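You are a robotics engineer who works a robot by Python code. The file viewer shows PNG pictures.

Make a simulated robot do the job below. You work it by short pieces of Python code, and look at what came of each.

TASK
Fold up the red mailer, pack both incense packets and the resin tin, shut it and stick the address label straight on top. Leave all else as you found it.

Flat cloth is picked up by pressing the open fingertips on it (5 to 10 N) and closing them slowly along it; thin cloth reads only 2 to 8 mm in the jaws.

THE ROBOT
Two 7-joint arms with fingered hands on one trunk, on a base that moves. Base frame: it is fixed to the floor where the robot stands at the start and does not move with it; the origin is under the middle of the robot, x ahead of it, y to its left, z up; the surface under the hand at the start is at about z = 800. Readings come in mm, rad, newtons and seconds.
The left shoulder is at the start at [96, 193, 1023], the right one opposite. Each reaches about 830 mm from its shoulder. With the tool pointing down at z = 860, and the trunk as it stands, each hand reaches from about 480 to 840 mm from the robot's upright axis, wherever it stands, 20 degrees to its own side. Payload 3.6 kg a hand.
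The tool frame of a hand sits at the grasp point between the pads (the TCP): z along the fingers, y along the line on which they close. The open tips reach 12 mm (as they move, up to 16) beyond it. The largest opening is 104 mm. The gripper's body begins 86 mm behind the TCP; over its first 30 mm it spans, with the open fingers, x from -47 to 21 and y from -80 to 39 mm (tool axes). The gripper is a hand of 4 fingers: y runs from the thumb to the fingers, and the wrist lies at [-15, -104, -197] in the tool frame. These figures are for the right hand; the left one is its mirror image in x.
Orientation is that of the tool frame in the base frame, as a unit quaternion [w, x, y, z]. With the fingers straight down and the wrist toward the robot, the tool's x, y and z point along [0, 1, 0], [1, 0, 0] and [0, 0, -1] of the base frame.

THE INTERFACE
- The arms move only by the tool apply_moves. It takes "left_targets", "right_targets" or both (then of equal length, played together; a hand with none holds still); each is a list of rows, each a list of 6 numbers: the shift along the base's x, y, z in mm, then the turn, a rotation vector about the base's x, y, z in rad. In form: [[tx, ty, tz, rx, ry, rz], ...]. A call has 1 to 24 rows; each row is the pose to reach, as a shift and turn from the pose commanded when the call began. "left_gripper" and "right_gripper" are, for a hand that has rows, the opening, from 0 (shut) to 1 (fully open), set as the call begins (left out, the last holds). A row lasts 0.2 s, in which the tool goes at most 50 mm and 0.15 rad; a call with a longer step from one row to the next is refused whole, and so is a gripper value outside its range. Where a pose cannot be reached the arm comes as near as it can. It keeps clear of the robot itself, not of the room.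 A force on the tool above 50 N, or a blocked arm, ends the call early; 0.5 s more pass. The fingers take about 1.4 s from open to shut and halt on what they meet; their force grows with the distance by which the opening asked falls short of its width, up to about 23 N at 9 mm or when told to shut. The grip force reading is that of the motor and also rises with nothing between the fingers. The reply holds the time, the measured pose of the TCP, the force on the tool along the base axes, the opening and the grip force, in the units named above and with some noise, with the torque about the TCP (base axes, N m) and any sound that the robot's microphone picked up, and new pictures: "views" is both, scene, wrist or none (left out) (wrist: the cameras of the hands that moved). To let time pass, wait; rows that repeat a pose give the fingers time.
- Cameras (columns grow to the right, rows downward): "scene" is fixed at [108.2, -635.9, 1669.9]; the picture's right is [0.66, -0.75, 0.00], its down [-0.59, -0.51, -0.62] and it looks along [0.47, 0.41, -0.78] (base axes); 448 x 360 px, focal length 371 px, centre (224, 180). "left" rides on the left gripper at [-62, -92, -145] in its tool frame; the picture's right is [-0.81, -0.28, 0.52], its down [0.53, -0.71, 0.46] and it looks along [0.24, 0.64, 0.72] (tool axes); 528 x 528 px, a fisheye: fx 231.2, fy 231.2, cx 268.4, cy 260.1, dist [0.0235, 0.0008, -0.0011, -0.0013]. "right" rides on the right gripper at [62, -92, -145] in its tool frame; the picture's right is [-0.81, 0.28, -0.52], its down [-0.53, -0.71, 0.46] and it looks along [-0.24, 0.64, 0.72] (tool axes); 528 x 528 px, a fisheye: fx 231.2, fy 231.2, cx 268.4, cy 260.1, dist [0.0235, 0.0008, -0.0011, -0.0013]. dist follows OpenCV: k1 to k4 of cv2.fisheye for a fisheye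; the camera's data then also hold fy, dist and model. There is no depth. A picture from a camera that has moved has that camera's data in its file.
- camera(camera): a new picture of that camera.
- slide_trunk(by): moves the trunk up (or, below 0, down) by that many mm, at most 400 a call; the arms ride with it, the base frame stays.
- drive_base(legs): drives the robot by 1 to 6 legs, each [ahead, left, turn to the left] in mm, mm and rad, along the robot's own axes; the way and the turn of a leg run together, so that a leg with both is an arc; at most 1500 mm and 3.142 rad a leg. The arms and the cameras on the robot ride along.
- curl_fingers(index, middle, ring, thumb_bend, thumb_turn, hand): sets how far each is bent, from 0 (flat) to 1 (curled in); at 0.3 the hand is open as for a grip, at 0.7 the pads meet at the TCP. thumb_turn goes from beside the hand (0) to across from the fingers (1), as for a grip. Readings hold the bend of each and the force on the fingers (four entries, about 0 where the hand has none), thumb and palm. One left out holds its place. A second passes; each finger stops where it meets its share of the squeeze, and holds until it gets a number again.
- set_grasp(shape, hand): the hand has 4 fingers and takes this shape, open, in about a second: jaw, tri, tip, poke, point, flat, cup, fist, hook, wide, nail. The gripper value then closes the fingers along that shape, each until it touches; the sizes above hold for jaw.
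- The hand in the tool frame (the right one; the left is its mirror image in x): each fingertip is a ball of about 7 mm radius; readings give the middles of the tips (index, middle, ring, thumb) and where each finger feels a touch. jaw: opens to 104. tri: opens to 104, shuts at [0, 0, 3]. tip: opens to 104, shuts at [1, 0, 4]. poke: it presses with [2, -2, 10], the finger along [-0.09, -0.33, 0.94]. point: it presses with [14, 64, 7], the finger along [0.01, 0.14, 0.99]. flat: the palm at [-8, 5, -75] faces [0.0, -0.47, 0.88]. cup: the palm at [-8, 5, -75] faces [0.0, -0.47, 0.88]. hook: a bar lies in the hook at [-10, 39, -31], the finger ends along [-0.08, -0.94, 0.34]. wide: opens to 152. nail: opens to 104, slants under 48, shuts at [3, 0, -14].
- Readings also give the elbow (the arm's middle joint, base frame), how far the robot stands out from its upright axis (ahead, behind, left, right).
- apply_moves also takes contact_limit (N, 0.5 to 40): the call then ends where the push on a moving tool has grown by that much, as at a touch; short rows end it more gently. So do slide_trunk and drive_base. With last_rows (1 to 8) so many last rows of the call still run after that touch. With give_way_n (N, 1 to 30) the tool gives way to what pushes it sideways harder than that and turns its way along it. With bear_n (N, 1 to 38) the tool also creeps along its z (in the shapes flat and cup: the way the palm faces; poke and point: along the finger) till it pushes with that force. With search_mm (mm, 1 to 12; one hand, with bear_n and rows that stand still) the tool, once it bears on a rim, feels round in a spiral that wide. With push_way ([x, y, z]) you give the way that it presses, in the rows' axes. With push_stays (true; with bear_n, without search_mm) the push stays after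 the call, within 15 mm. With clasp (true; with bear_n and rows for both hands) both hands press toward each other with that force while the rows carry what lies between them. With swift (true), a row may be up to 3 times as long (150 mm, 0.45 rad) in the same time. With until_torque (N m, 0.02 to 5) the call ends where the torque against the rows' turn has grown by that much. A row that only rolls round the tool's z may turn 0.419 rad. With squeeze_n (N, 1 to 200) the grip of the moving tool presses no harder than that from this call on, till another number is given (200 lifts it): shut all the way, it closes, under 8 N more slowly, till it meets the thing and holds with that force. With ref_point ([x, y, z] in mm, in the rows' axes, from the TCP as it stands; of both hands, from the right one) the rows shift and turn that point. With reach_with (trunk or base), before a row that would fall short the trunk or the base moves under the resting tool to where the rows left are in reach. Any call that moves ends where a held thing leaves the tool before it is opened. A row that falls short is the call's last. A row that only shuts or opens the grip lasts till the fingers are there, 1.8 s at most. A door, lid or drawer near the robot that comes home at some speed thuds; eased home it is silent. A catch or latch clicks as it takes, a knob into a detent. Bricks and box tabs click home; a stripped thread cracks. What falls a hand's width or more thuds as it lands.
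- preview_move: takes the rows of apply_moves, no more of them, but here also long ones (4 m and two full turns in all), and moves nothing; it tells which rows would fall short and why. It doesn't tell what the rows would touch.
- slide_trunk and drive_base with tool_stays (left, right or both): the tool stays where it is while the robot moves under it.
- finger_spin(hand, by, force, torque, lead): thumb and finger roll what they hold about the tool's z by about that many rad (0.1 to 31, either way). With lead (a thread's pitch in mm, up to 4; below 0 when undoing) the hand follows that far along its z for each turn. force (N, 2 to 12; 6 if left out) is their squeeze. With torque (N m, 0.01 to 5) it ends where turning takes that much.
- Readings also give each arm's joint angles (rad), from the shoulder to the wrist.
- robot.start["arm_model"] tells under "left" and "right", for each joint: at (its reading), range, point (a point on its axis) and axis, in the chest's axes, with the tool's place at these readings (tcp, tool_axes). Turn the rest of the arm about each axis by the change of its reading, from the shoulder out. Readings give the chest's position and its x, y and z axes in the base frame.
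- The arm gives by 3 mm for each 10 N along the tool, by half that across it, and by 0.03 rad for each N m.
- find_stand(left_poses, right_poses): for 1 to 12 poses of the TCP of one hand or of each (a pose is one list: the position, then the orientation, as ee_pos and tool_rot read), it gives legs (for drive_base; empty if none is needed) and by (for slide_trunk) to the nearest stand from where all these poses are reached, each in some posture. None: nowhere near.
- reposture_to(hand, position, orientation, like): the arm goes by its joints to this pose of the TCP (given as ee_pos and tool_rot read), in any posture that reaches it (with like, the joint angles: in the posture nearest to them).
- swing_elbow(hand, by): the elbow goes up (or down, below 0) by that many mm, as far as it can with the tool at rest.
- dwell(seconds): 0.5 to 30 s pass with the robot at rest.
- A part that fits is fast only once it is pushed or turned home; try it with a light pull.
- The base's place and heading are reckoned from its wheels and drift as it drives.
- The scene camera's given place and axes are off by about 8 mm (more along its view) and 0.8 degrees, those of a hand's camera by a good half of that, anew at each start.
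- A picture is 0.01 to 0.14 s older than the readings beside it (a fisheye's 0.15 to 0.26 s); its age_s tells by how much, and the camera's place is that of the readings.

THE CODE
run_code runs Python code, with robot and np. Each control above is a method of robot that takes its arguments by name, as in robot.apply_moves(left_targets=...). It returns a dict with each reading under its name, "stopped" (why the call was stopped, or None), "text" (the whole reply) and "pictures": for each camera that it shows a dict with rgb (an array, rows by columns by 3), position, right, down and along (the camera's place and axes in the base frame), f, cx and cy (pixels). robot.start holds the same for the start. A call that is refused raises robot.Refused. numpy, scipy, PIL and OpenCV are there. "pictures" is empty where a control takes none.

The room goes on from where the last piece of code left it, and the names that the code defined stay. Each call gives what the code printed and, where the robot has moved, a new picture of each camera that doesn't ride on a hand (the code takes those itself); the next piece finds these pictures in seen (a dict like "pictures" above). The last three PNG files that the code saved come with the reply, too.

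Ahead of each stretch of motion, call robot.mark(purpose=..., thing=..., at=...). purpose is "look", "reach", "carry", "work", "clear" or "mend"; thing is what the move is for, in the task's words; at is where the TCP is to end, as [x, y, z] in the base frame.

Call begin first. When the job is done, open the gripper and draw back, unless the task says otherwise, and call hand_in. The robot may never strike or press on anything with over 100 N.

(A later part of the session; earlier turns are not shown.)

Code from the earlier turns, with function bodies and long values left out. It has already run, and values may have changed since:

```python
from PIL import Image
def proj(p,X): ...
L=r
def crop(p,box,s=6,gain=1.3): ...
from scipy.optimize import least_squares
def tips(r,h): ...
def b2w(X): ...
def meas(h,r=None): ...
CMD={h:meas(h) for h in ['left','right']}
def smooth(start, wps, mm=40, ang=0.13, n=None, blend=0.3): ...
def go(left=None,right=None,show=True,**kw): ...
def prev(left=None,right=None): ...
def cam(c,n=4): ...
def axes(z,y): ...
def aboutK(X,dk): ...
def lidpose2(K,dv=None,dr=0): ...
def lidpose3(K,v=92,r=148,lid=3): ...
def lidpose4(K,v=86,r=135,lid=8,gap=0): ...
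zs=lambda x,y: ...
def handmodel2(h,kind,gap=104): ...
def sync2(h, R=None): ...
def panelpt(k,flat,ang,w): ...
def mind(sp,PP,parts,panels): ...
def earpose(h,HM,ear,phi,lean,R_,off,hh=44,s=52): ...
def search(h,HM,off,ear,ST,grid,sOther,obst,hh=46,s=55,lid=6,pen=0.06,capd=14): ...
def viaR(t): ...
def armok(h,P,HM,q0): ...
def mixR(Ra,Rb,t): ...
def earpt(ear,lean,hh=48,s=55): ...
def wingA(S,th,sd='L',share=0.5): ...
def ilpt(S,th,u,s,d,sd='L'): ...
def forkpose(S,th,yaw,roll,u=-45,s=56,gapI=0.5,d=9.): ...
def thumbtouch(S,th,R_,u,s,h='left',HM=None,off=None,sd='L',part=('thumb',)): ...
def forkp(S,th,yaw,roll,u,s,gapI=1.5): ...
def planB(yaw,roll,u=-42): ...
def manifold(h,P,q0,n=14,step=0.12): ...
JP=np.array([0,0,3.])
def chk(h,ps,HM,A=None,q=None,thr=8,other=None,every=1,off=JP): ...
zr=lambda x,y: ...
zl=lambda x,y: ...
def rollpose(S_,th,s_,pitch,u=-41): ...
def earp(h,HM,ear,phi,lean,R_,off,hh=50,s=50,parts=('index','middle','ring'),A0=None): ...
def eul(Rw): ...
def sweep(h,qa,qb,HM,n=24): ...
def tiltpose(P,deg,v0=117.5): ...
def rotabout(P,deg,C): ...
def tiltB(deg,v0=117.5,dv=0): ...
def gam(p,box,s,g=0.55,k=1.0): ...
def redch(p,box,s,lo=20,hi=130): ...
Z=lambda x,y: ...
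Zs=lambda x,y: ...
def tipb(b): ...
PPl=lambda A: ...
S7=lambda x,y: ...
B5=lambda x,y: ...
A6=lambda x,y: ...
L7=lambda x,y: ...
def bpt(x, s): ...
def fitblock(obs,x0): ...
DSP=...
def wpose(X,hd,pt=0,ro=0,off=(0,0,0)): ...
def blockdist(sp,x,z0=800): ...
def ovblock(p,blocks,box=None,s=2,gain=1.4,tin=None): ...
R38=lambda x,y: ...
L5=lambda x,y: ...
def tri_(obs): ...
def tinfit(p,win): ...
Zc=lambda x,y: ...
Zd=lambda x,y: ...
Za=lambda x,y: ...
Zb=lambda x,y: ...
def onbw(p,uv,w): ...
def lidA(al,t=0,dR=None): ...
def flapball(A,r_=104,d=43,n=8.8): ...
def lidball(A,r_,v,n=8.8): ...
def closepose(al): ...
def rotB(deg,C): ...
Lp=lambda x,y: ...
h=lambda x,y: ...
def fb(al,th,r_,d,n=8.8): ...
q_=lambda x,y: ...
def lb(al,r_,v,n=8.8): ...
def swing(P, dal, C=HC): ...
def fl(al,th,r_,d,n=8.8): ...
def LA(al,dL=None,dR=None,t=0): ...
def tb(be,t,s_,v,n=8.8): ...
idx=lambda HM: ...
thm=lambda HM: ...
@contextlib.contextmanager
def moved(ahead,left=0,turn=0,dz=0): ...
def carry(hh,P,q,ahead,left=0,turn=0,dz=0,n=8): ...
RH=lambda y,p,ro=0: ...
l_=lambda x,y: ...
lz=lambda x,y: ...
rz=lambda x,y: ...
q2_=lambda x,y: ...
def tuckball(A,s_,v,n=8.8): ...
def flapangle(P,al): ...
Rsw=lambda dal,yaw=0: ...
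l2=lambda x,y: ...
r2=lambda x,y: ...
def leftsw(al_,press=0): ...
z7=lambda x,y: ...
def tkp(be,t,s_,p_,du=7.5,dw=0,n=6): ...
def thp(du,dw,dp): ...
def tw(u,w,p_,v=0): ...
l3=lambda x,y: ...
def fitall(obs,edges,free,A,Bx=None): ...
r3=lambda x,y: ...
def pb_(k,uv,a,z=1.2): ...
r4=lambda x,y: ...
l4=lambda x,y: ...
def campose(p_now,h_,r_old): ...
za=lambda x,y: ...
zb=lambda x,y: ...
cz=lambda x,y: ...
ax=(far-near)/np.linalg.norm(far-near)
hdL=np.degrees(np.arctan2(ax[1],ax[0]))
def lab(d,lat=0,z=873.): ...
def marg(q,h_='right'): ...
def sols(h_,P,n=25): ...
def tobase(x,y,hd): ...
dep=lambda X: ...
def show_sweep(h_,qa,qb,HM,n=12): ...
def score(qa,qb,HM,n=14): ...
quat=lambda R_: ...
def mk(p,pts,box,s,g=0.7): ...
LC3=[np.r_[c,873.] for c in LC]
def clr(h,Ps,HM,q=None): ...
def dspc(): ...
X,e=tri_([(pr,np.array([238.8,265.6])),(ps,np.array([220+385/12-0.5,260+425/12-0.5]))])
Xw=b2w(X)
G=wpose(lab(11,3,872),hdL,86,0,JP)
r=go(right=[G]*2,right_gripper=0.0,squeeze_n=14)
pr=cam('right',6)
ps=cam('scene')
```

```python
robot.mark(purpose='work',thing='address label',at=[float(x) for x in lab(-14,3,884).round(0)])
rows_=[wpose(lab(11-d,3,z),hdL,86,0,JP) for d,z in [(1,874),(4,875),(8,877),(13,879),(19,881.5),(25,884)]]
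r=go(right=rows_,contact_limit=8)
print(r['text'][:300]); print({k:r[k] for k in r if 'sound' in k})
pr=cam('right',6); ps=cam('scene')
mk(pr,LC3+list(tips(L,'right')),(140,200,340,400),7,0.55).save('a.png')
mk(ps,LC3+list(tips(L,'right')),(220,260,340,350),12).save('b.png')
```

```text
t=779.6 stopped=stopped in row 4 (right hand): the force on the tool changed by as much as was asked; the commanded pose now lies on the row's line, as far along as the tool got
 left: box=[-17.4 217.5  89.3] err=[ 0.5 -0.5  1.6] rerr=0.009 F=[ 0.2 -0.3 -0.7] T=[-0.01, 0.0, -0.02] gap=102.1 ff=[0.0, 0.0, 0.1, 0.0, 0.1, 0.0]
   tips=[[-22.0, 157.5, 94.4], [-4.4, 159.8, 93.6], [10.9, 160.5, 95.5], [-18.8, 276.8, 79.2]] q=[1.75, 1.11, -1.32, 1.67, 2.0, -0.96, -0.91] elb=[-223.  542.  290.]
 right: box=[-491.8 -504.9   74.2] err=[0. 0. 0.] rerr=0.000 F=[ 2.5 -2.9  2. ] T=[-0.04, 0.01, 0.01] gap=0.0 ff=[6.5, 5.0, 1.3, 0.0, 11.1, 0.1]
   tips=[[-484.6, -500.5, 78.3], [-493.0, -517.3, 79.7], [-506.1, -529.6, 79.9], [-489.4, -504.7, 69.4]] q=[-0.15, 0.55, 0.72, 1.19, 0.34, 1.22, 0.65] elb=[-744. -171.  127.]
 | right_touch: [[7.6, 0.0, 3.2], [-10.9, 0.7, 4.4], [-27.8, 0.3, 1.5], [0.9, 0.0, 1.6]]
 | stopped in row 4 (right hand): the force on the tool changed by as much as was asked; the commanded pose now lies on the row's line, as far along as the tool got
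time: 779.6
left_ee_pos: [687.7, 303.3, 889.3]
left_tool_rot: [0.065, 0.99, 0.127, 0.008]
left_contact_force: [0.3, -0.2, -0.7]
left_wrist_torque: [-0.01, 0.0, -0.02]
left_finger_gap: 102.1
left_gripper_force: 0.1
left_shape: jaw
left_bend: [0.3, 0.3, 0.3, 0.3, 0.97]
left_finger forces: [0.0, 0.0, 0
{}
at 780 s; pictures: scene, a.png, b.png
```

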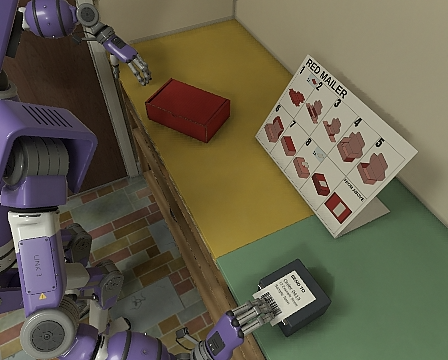

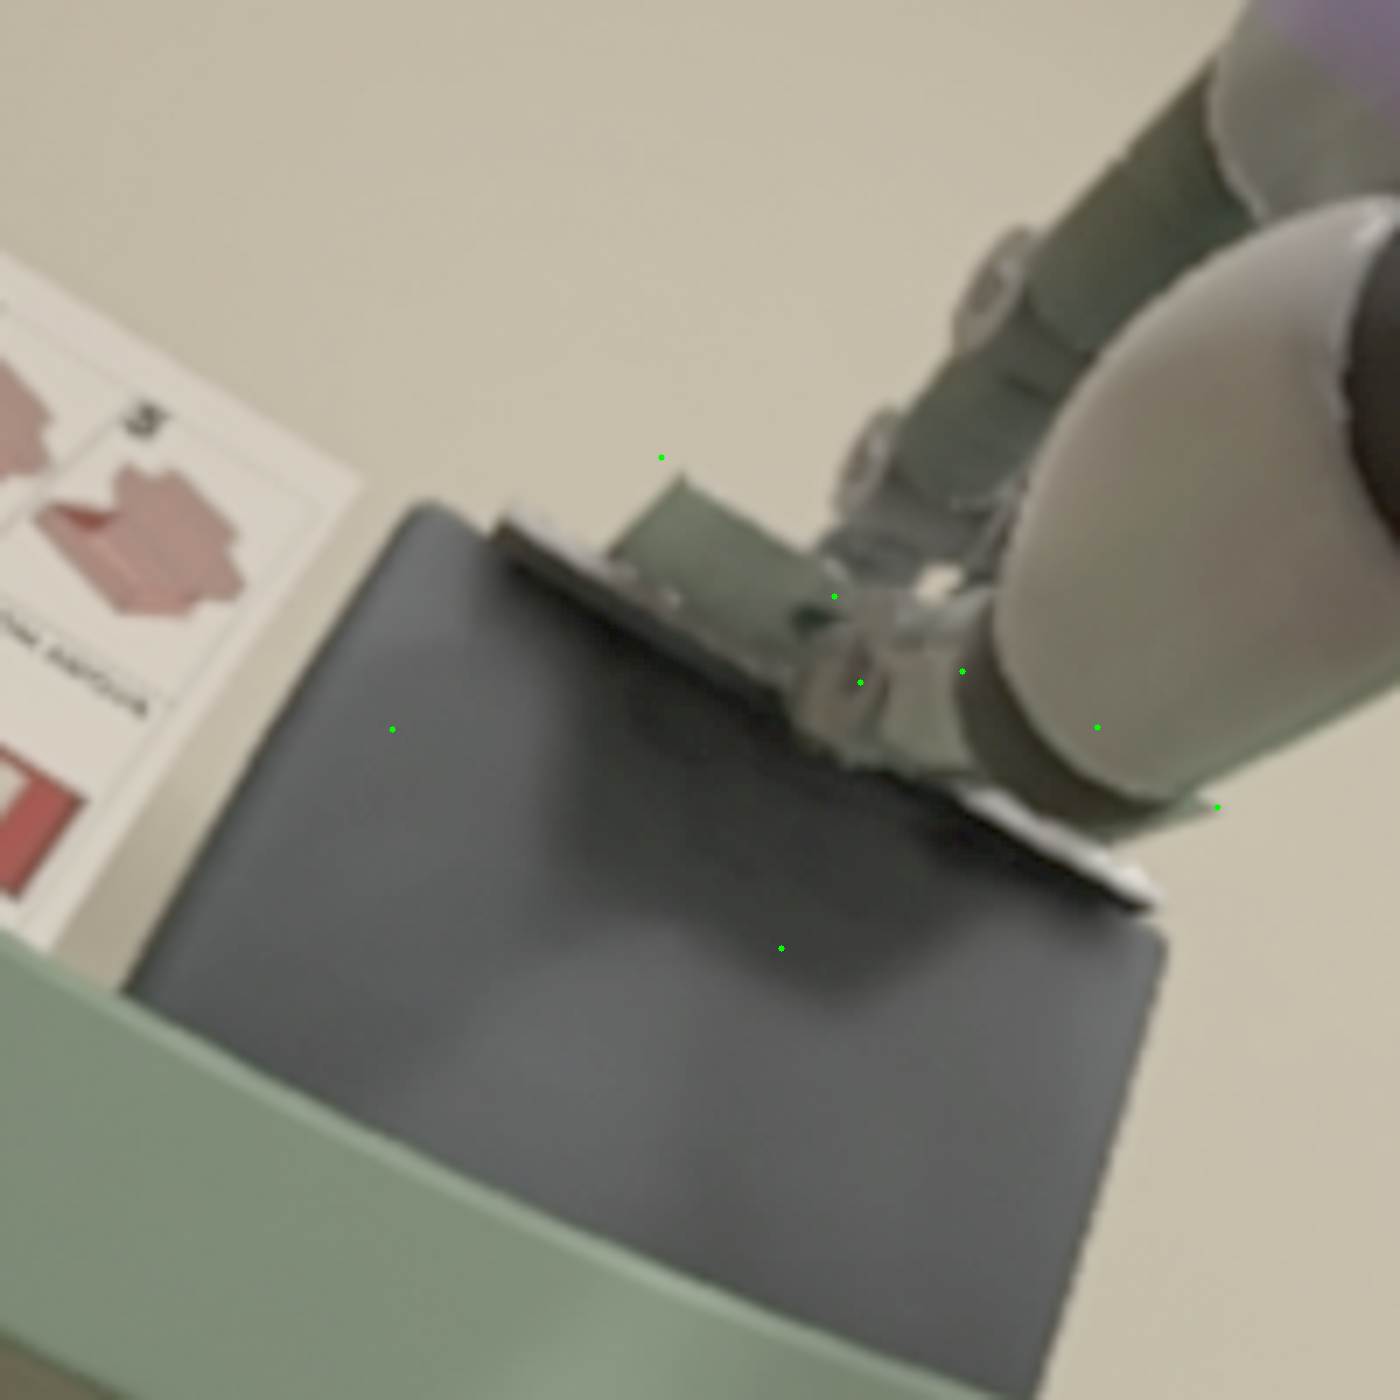

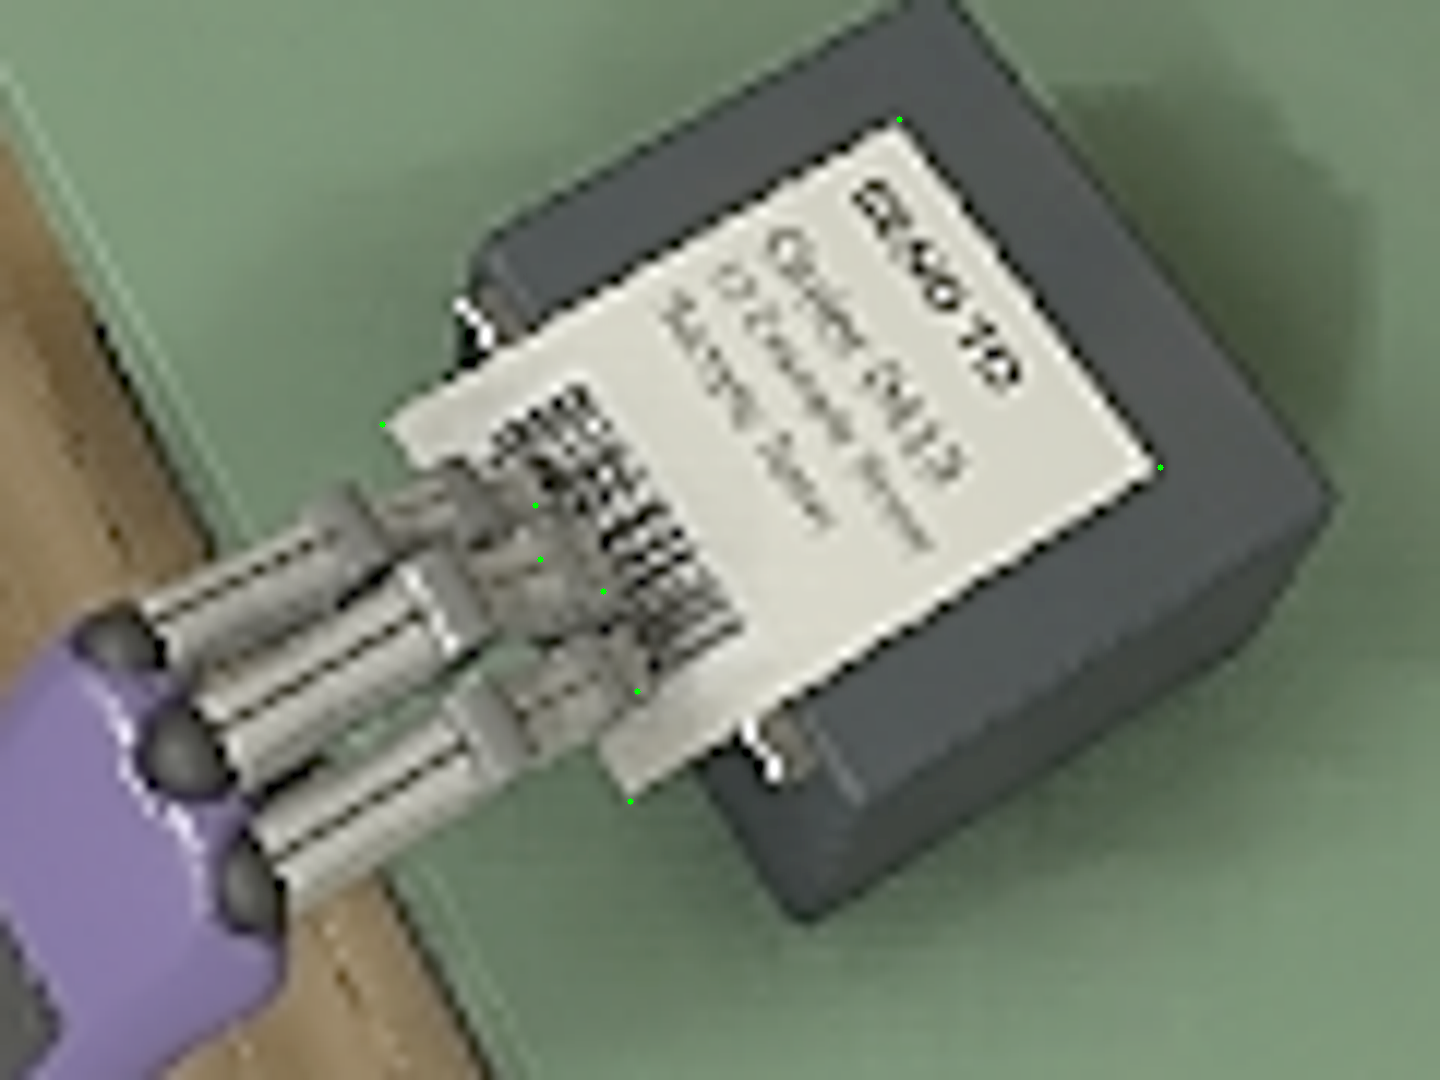

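```python
P0=CMD['right']; print(P0[0], meas('right')[0] if True else '')
robot.mark(purpose='work',thing='address label',at=[float(x) for x in (P0[0]+[0,0,20]).round(0)])
rows_=[(P0[0]+np.r_[-ax*d,z],P0[1]) for d,z in [(0,1.5),(0,3),(0.3,4.5),(0.6,6),(1,8),(1.5,10),(2,13),(3,16),(4,20)]]
r=go(right=rows_,contact_limit=10,squeeze_n=20)
pr=cam('right',6); ps=cam('scene')
mk(pr,LC3+list(tips(L,'right')),(140,200,340,400),7,0.55).save('a.png')
mk(ps,LC3+list(tips(L,'right')),(220,260,340,350),12).save('b.png')
```

```text
[ 387.  -506.9  874.2] [ 387.  -506.9  874.2]
t=781.7 stopped=None
 left: box=[-17.6 217.6  89.4] err=[ 0.4 -0.4  1.7] rerr=0.009 F=[-0.3  0.2  0. ] T=[0.01, 0.01, 0.04] gap=102.1 ff=[0.1, 0.1, 0.0, 0.0, 0.1, 0.1]
   tips=[[-22.1, 157.7, 94.5], [-4.6, 159.9, 93.7], [10.7, 160.6, 95.6], [-19.0, 277.0, 79.3]] q=[1.75, 1.11, -1.32, 1.67, 2.0, -0.96, -0.91] elb=[-223.  542.  290.]
 right: box=[-496.6 -501.3   94.1] err=[-1.4  1.6 -0.1] rerr=0.003 F=[ 0.5 -0.5  0.2] T=[-0.02, 0.01, -0.01] gap=0.0 ff=[10.5, 6.6, 0.0, 0.1, 17.5, 0.0]
   tips=[[-489.5, -498.0, 98.7], [-497.4, -511.9, 98.6], [-511.1, -523.7, 97.7], [-495.0, -500.9, 89.7]] q=[-0.21, 0.54, 0.76, 1.28, 0.35, 1.16, 0.65] elb=[-755. -165.  133.]
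 | right_touch: [[7.4, 2.3, 3.5], [-8.4, -0.7, 3.7], -, [0.8, 1.4, 2.0]]
at 782 s; pictures: scene, a.png, b.png
```

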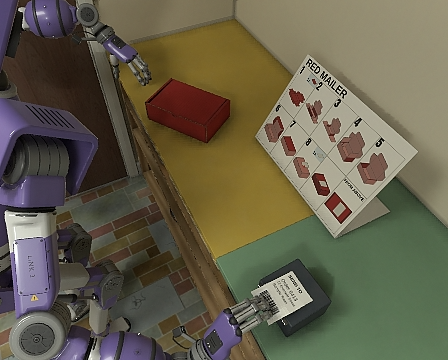

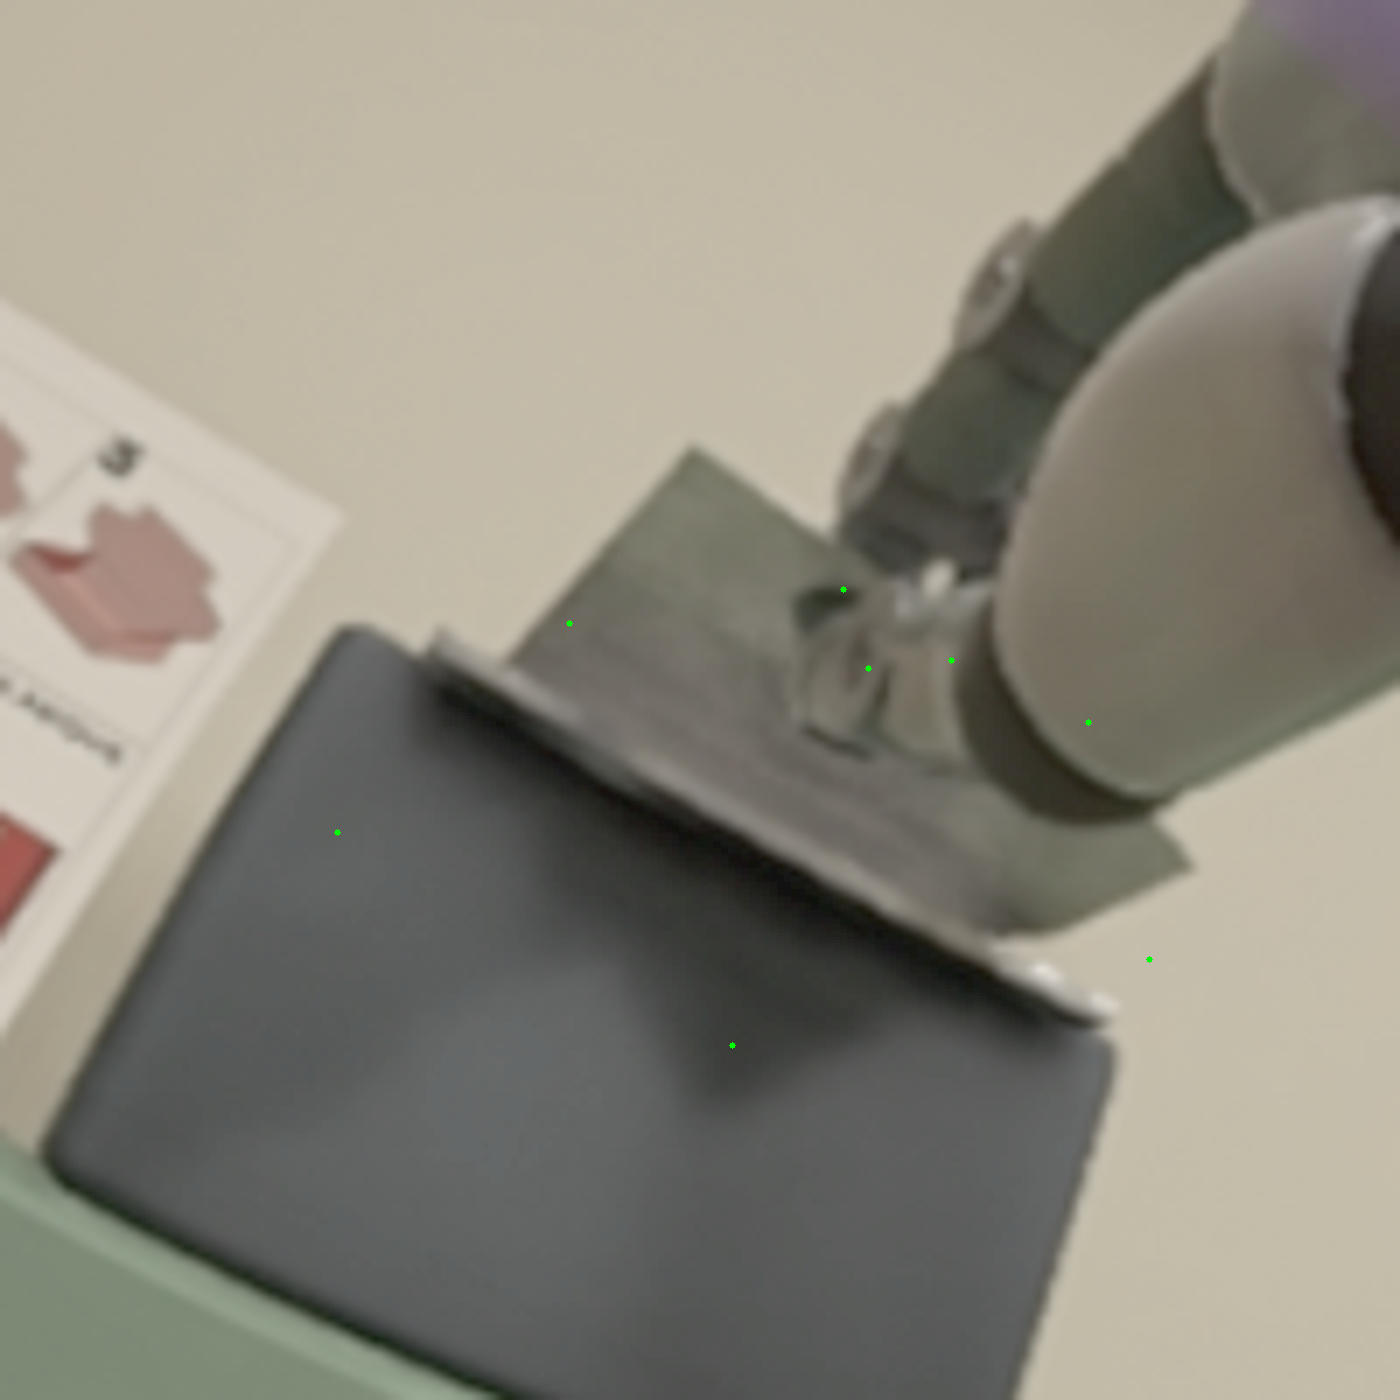

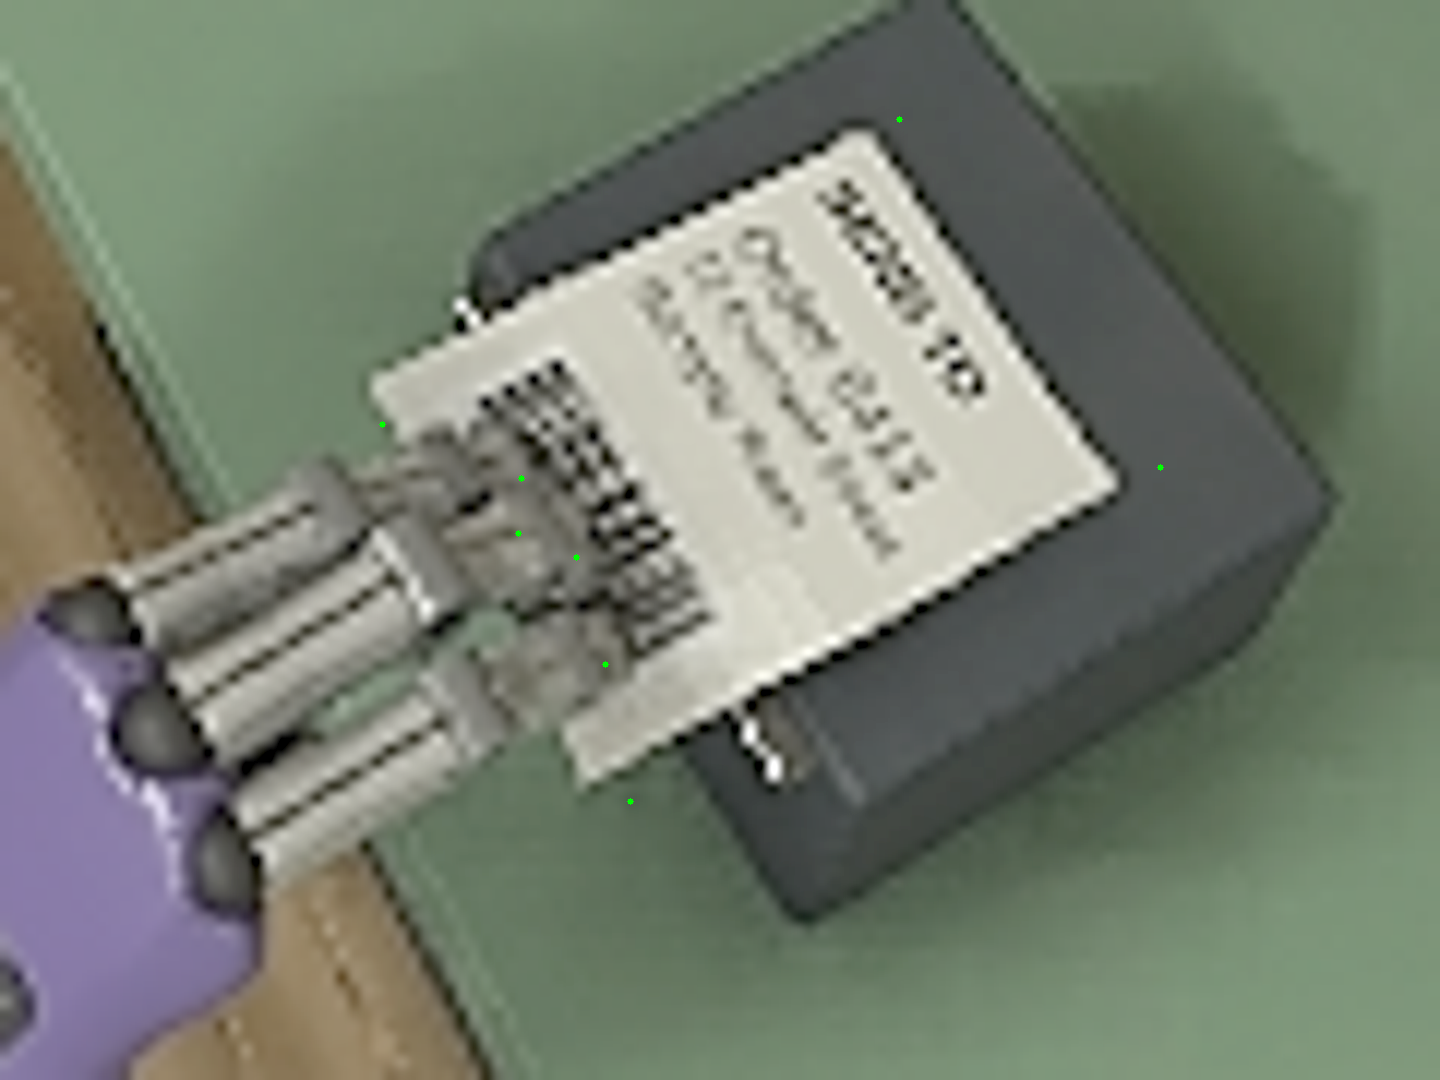

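```python
P0=CMD['right']
UP=wpose((400,-455,985),-12,86,0,JP)
robot.mark(purpose='carry',thing='address label',at=[float(x) for x in b2w((-47,-12,100)).round(0)])
path=smooth(P0,[(P0[0]+np.r_[-ax*6,55],P0[1]),UP],mm=22)
print(len(path)); prev(right=path)
r=go(right=path)
pr=cam('right',6); ps=cam('scene'); pl=cam('left')
mk(pr,list(tips(L,'right')),(120,180,360,420),6,0.55).save('a.png')
mk(ps,list(tips(L,'right')),(180,210,340,330),10).save('b.png')
mk(pl,list(tips(L,'right')),(280,0,420,120),10).save('c.png')
```

```text
6
every row is in reach
right fingertips at the last pose, as now bent (base frame): [[400.0, -449.0, 990.0], [397.0, -465.0, 990.0], [388.0, -480.0, 988.0], [396.0, -453.0, 981.0]]
t=783.2 stopped=None
 left: box=[-17.6 217.7  89.4] err=[ 0.4 -0.3  1.7] rerr=0.009 F=[ 0.9 -0.   0.2] T=[-0.01, 0.0, 0.0] gap=102.1 ff=[0.0, 0.0, 0.1, 0.1, 0.0, 0.1]
   tips=[[-22.1, 157.8, 94.5], [-4.6, 160.0, 93.7], [10.7, 160.7, 95.6], [-19.0, 277.1, 79.3]] q=[1.75, 1.11, -1.32, 1.67, 2.0, -0.96, -0.91] elb=[-223.  542.  290.]
 right: box=[-472.9 -456.1  188.3] err=[-2.7 -0.1  3.1] rerr=0.008 F=[ 0.6 -1.1  1.1] T=[0.05, 0.02, 0.02] gap=0.0 ff=[10.4, 6.7, 0.0, 0.0, 17.4, 0.0]
   tips=[[-466.1, -452.2, 192.9], [-472.7, -466.8, 192.8], [-485.3, -479.8, 192.0], [-471.4, -455.6, 183.9]] q=[-0.43, 0.48, 0.92, 1.73, 0.4, 0.93, 0.68] elb=[-803. -137.  171.]
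 | right_touch: [[6.6, 2.0, 3.1], [-9.3, 0.5, 3.1], -, [0.7, 0.6, 2.3]]
at 783 s; pictures: scene, a.png, b.png, c.png
```

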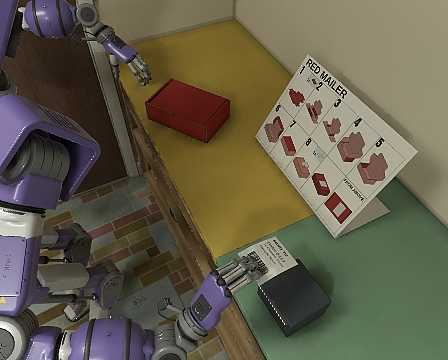

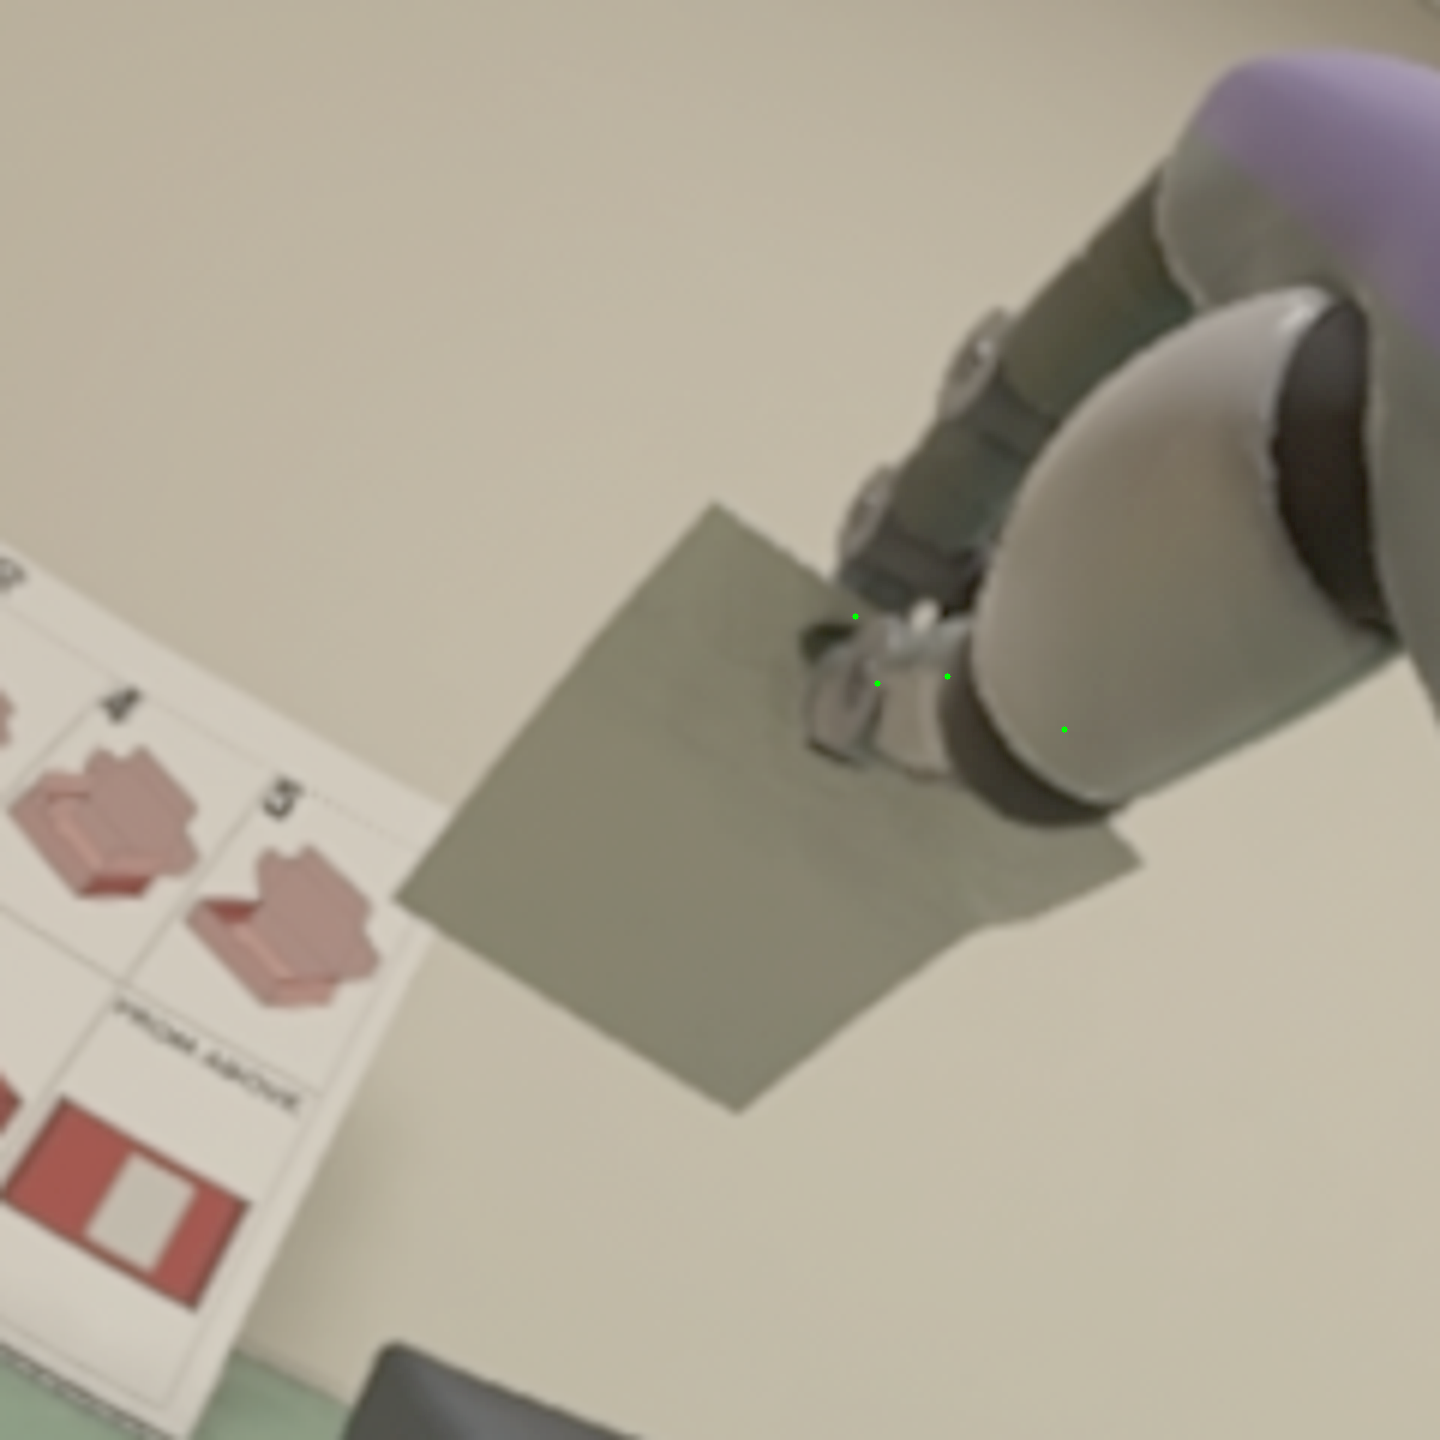

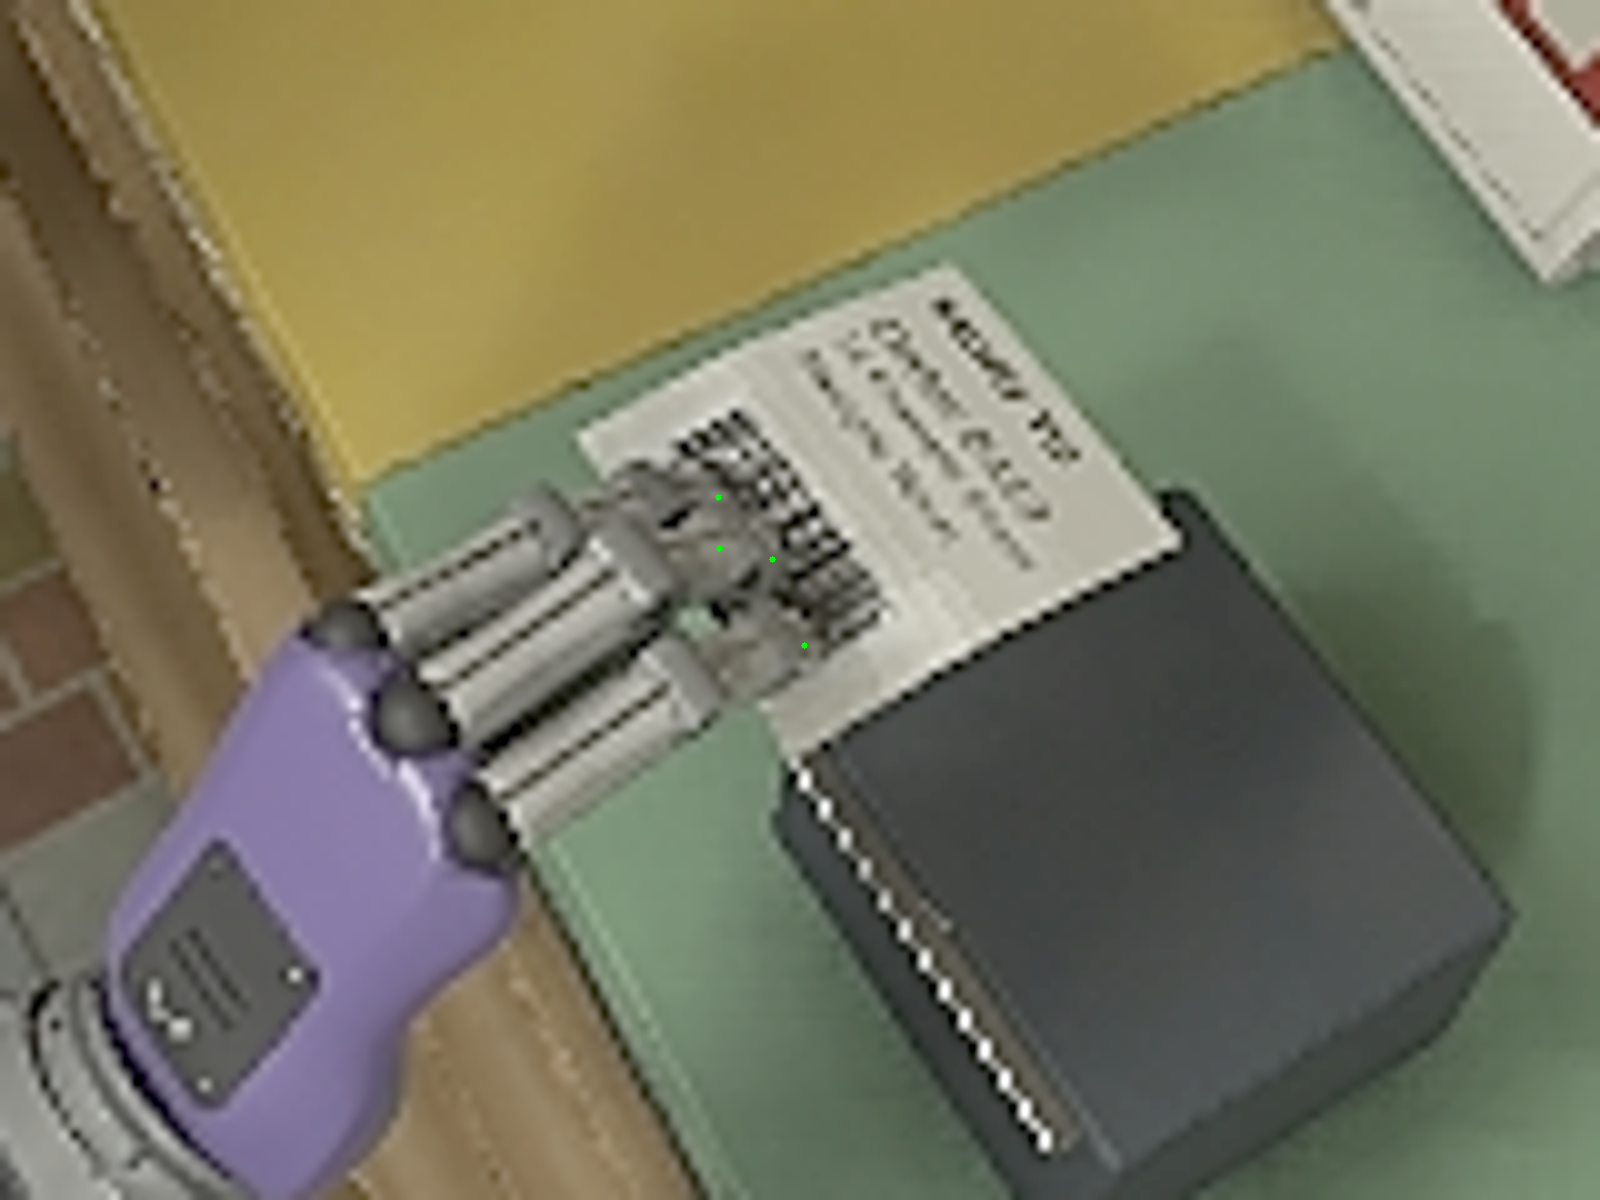

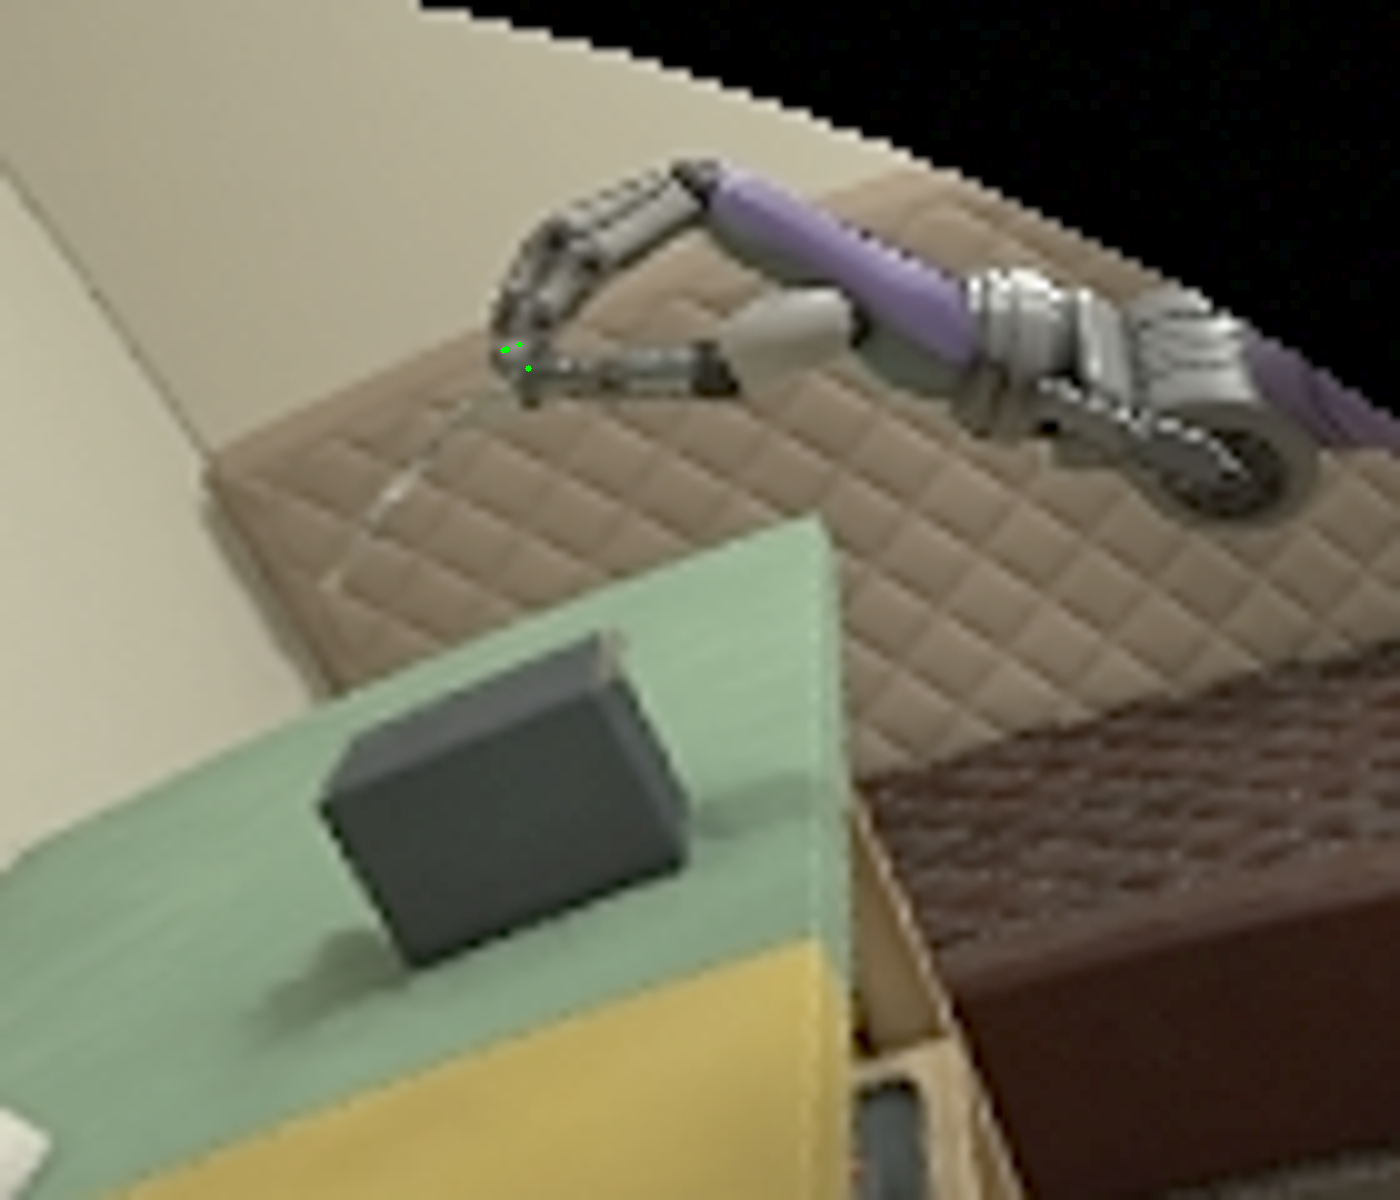

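```python
def triw(obs,X0):
    s=least_squares(lambda X:np.concatenate([proj(p,X)-np.array(uv) for p,uv in obs]),np.array(X0,float)); return s.x,np.abs(s.fun).max()
Pm=meas('right')
O={'NL':((238.5,263.0),(237.3,253.0)),'FL':((185,329.3),(274.3,235.5)),'FR':((242.5,365.2),(298.2,263.7)),'NR':((310,323.2),(258.8,286))}
W={}
for k,(a,b) in O.items():
    X,e=triw([(pr,a),(ps,b)],Pm[0]+[40,0,0]); W[k]=X; print(k,X.round(1),'tool',(Pm[1].T@(X-Pm[0])).round(1),round(e,1))
for a,b in [('NL','NR'),('FL','FR'),('NL','FL'),('NR','FR')]: print(a,b,np.linalg.norm(W[a]-W[b]).round(1))
gam(pr,(230,290,330,380),14,0.8).save('a.png')
im=np.array(crop(ps,(230,228,305,293),18,1.0)).astype(float); im=np.clip((im-150)*3.2,0,255).astype(np.uint8); Image.fromarray(im).save('b.png')
```

```text
NL [ 393.7 -420.8  988.2] tool [33.4 -0.6 -8. ] 0.6
FL [ 496.2 -441.7  948.5] tool [ 34.8 -32.3  99.2] 1.1
FR [ 479.7 -515.2  942.4] tool [-40.5 -38.5  99.2] 0.4
NR [ 375.1 -490.   974.2] tool [-38.2 -15.  -10.4] 0.3
NL NR 73.1
FL FR 75.6
NL FL 111.8
NR FR 112.2
at 783 s; pictures: a.png, b.png
```

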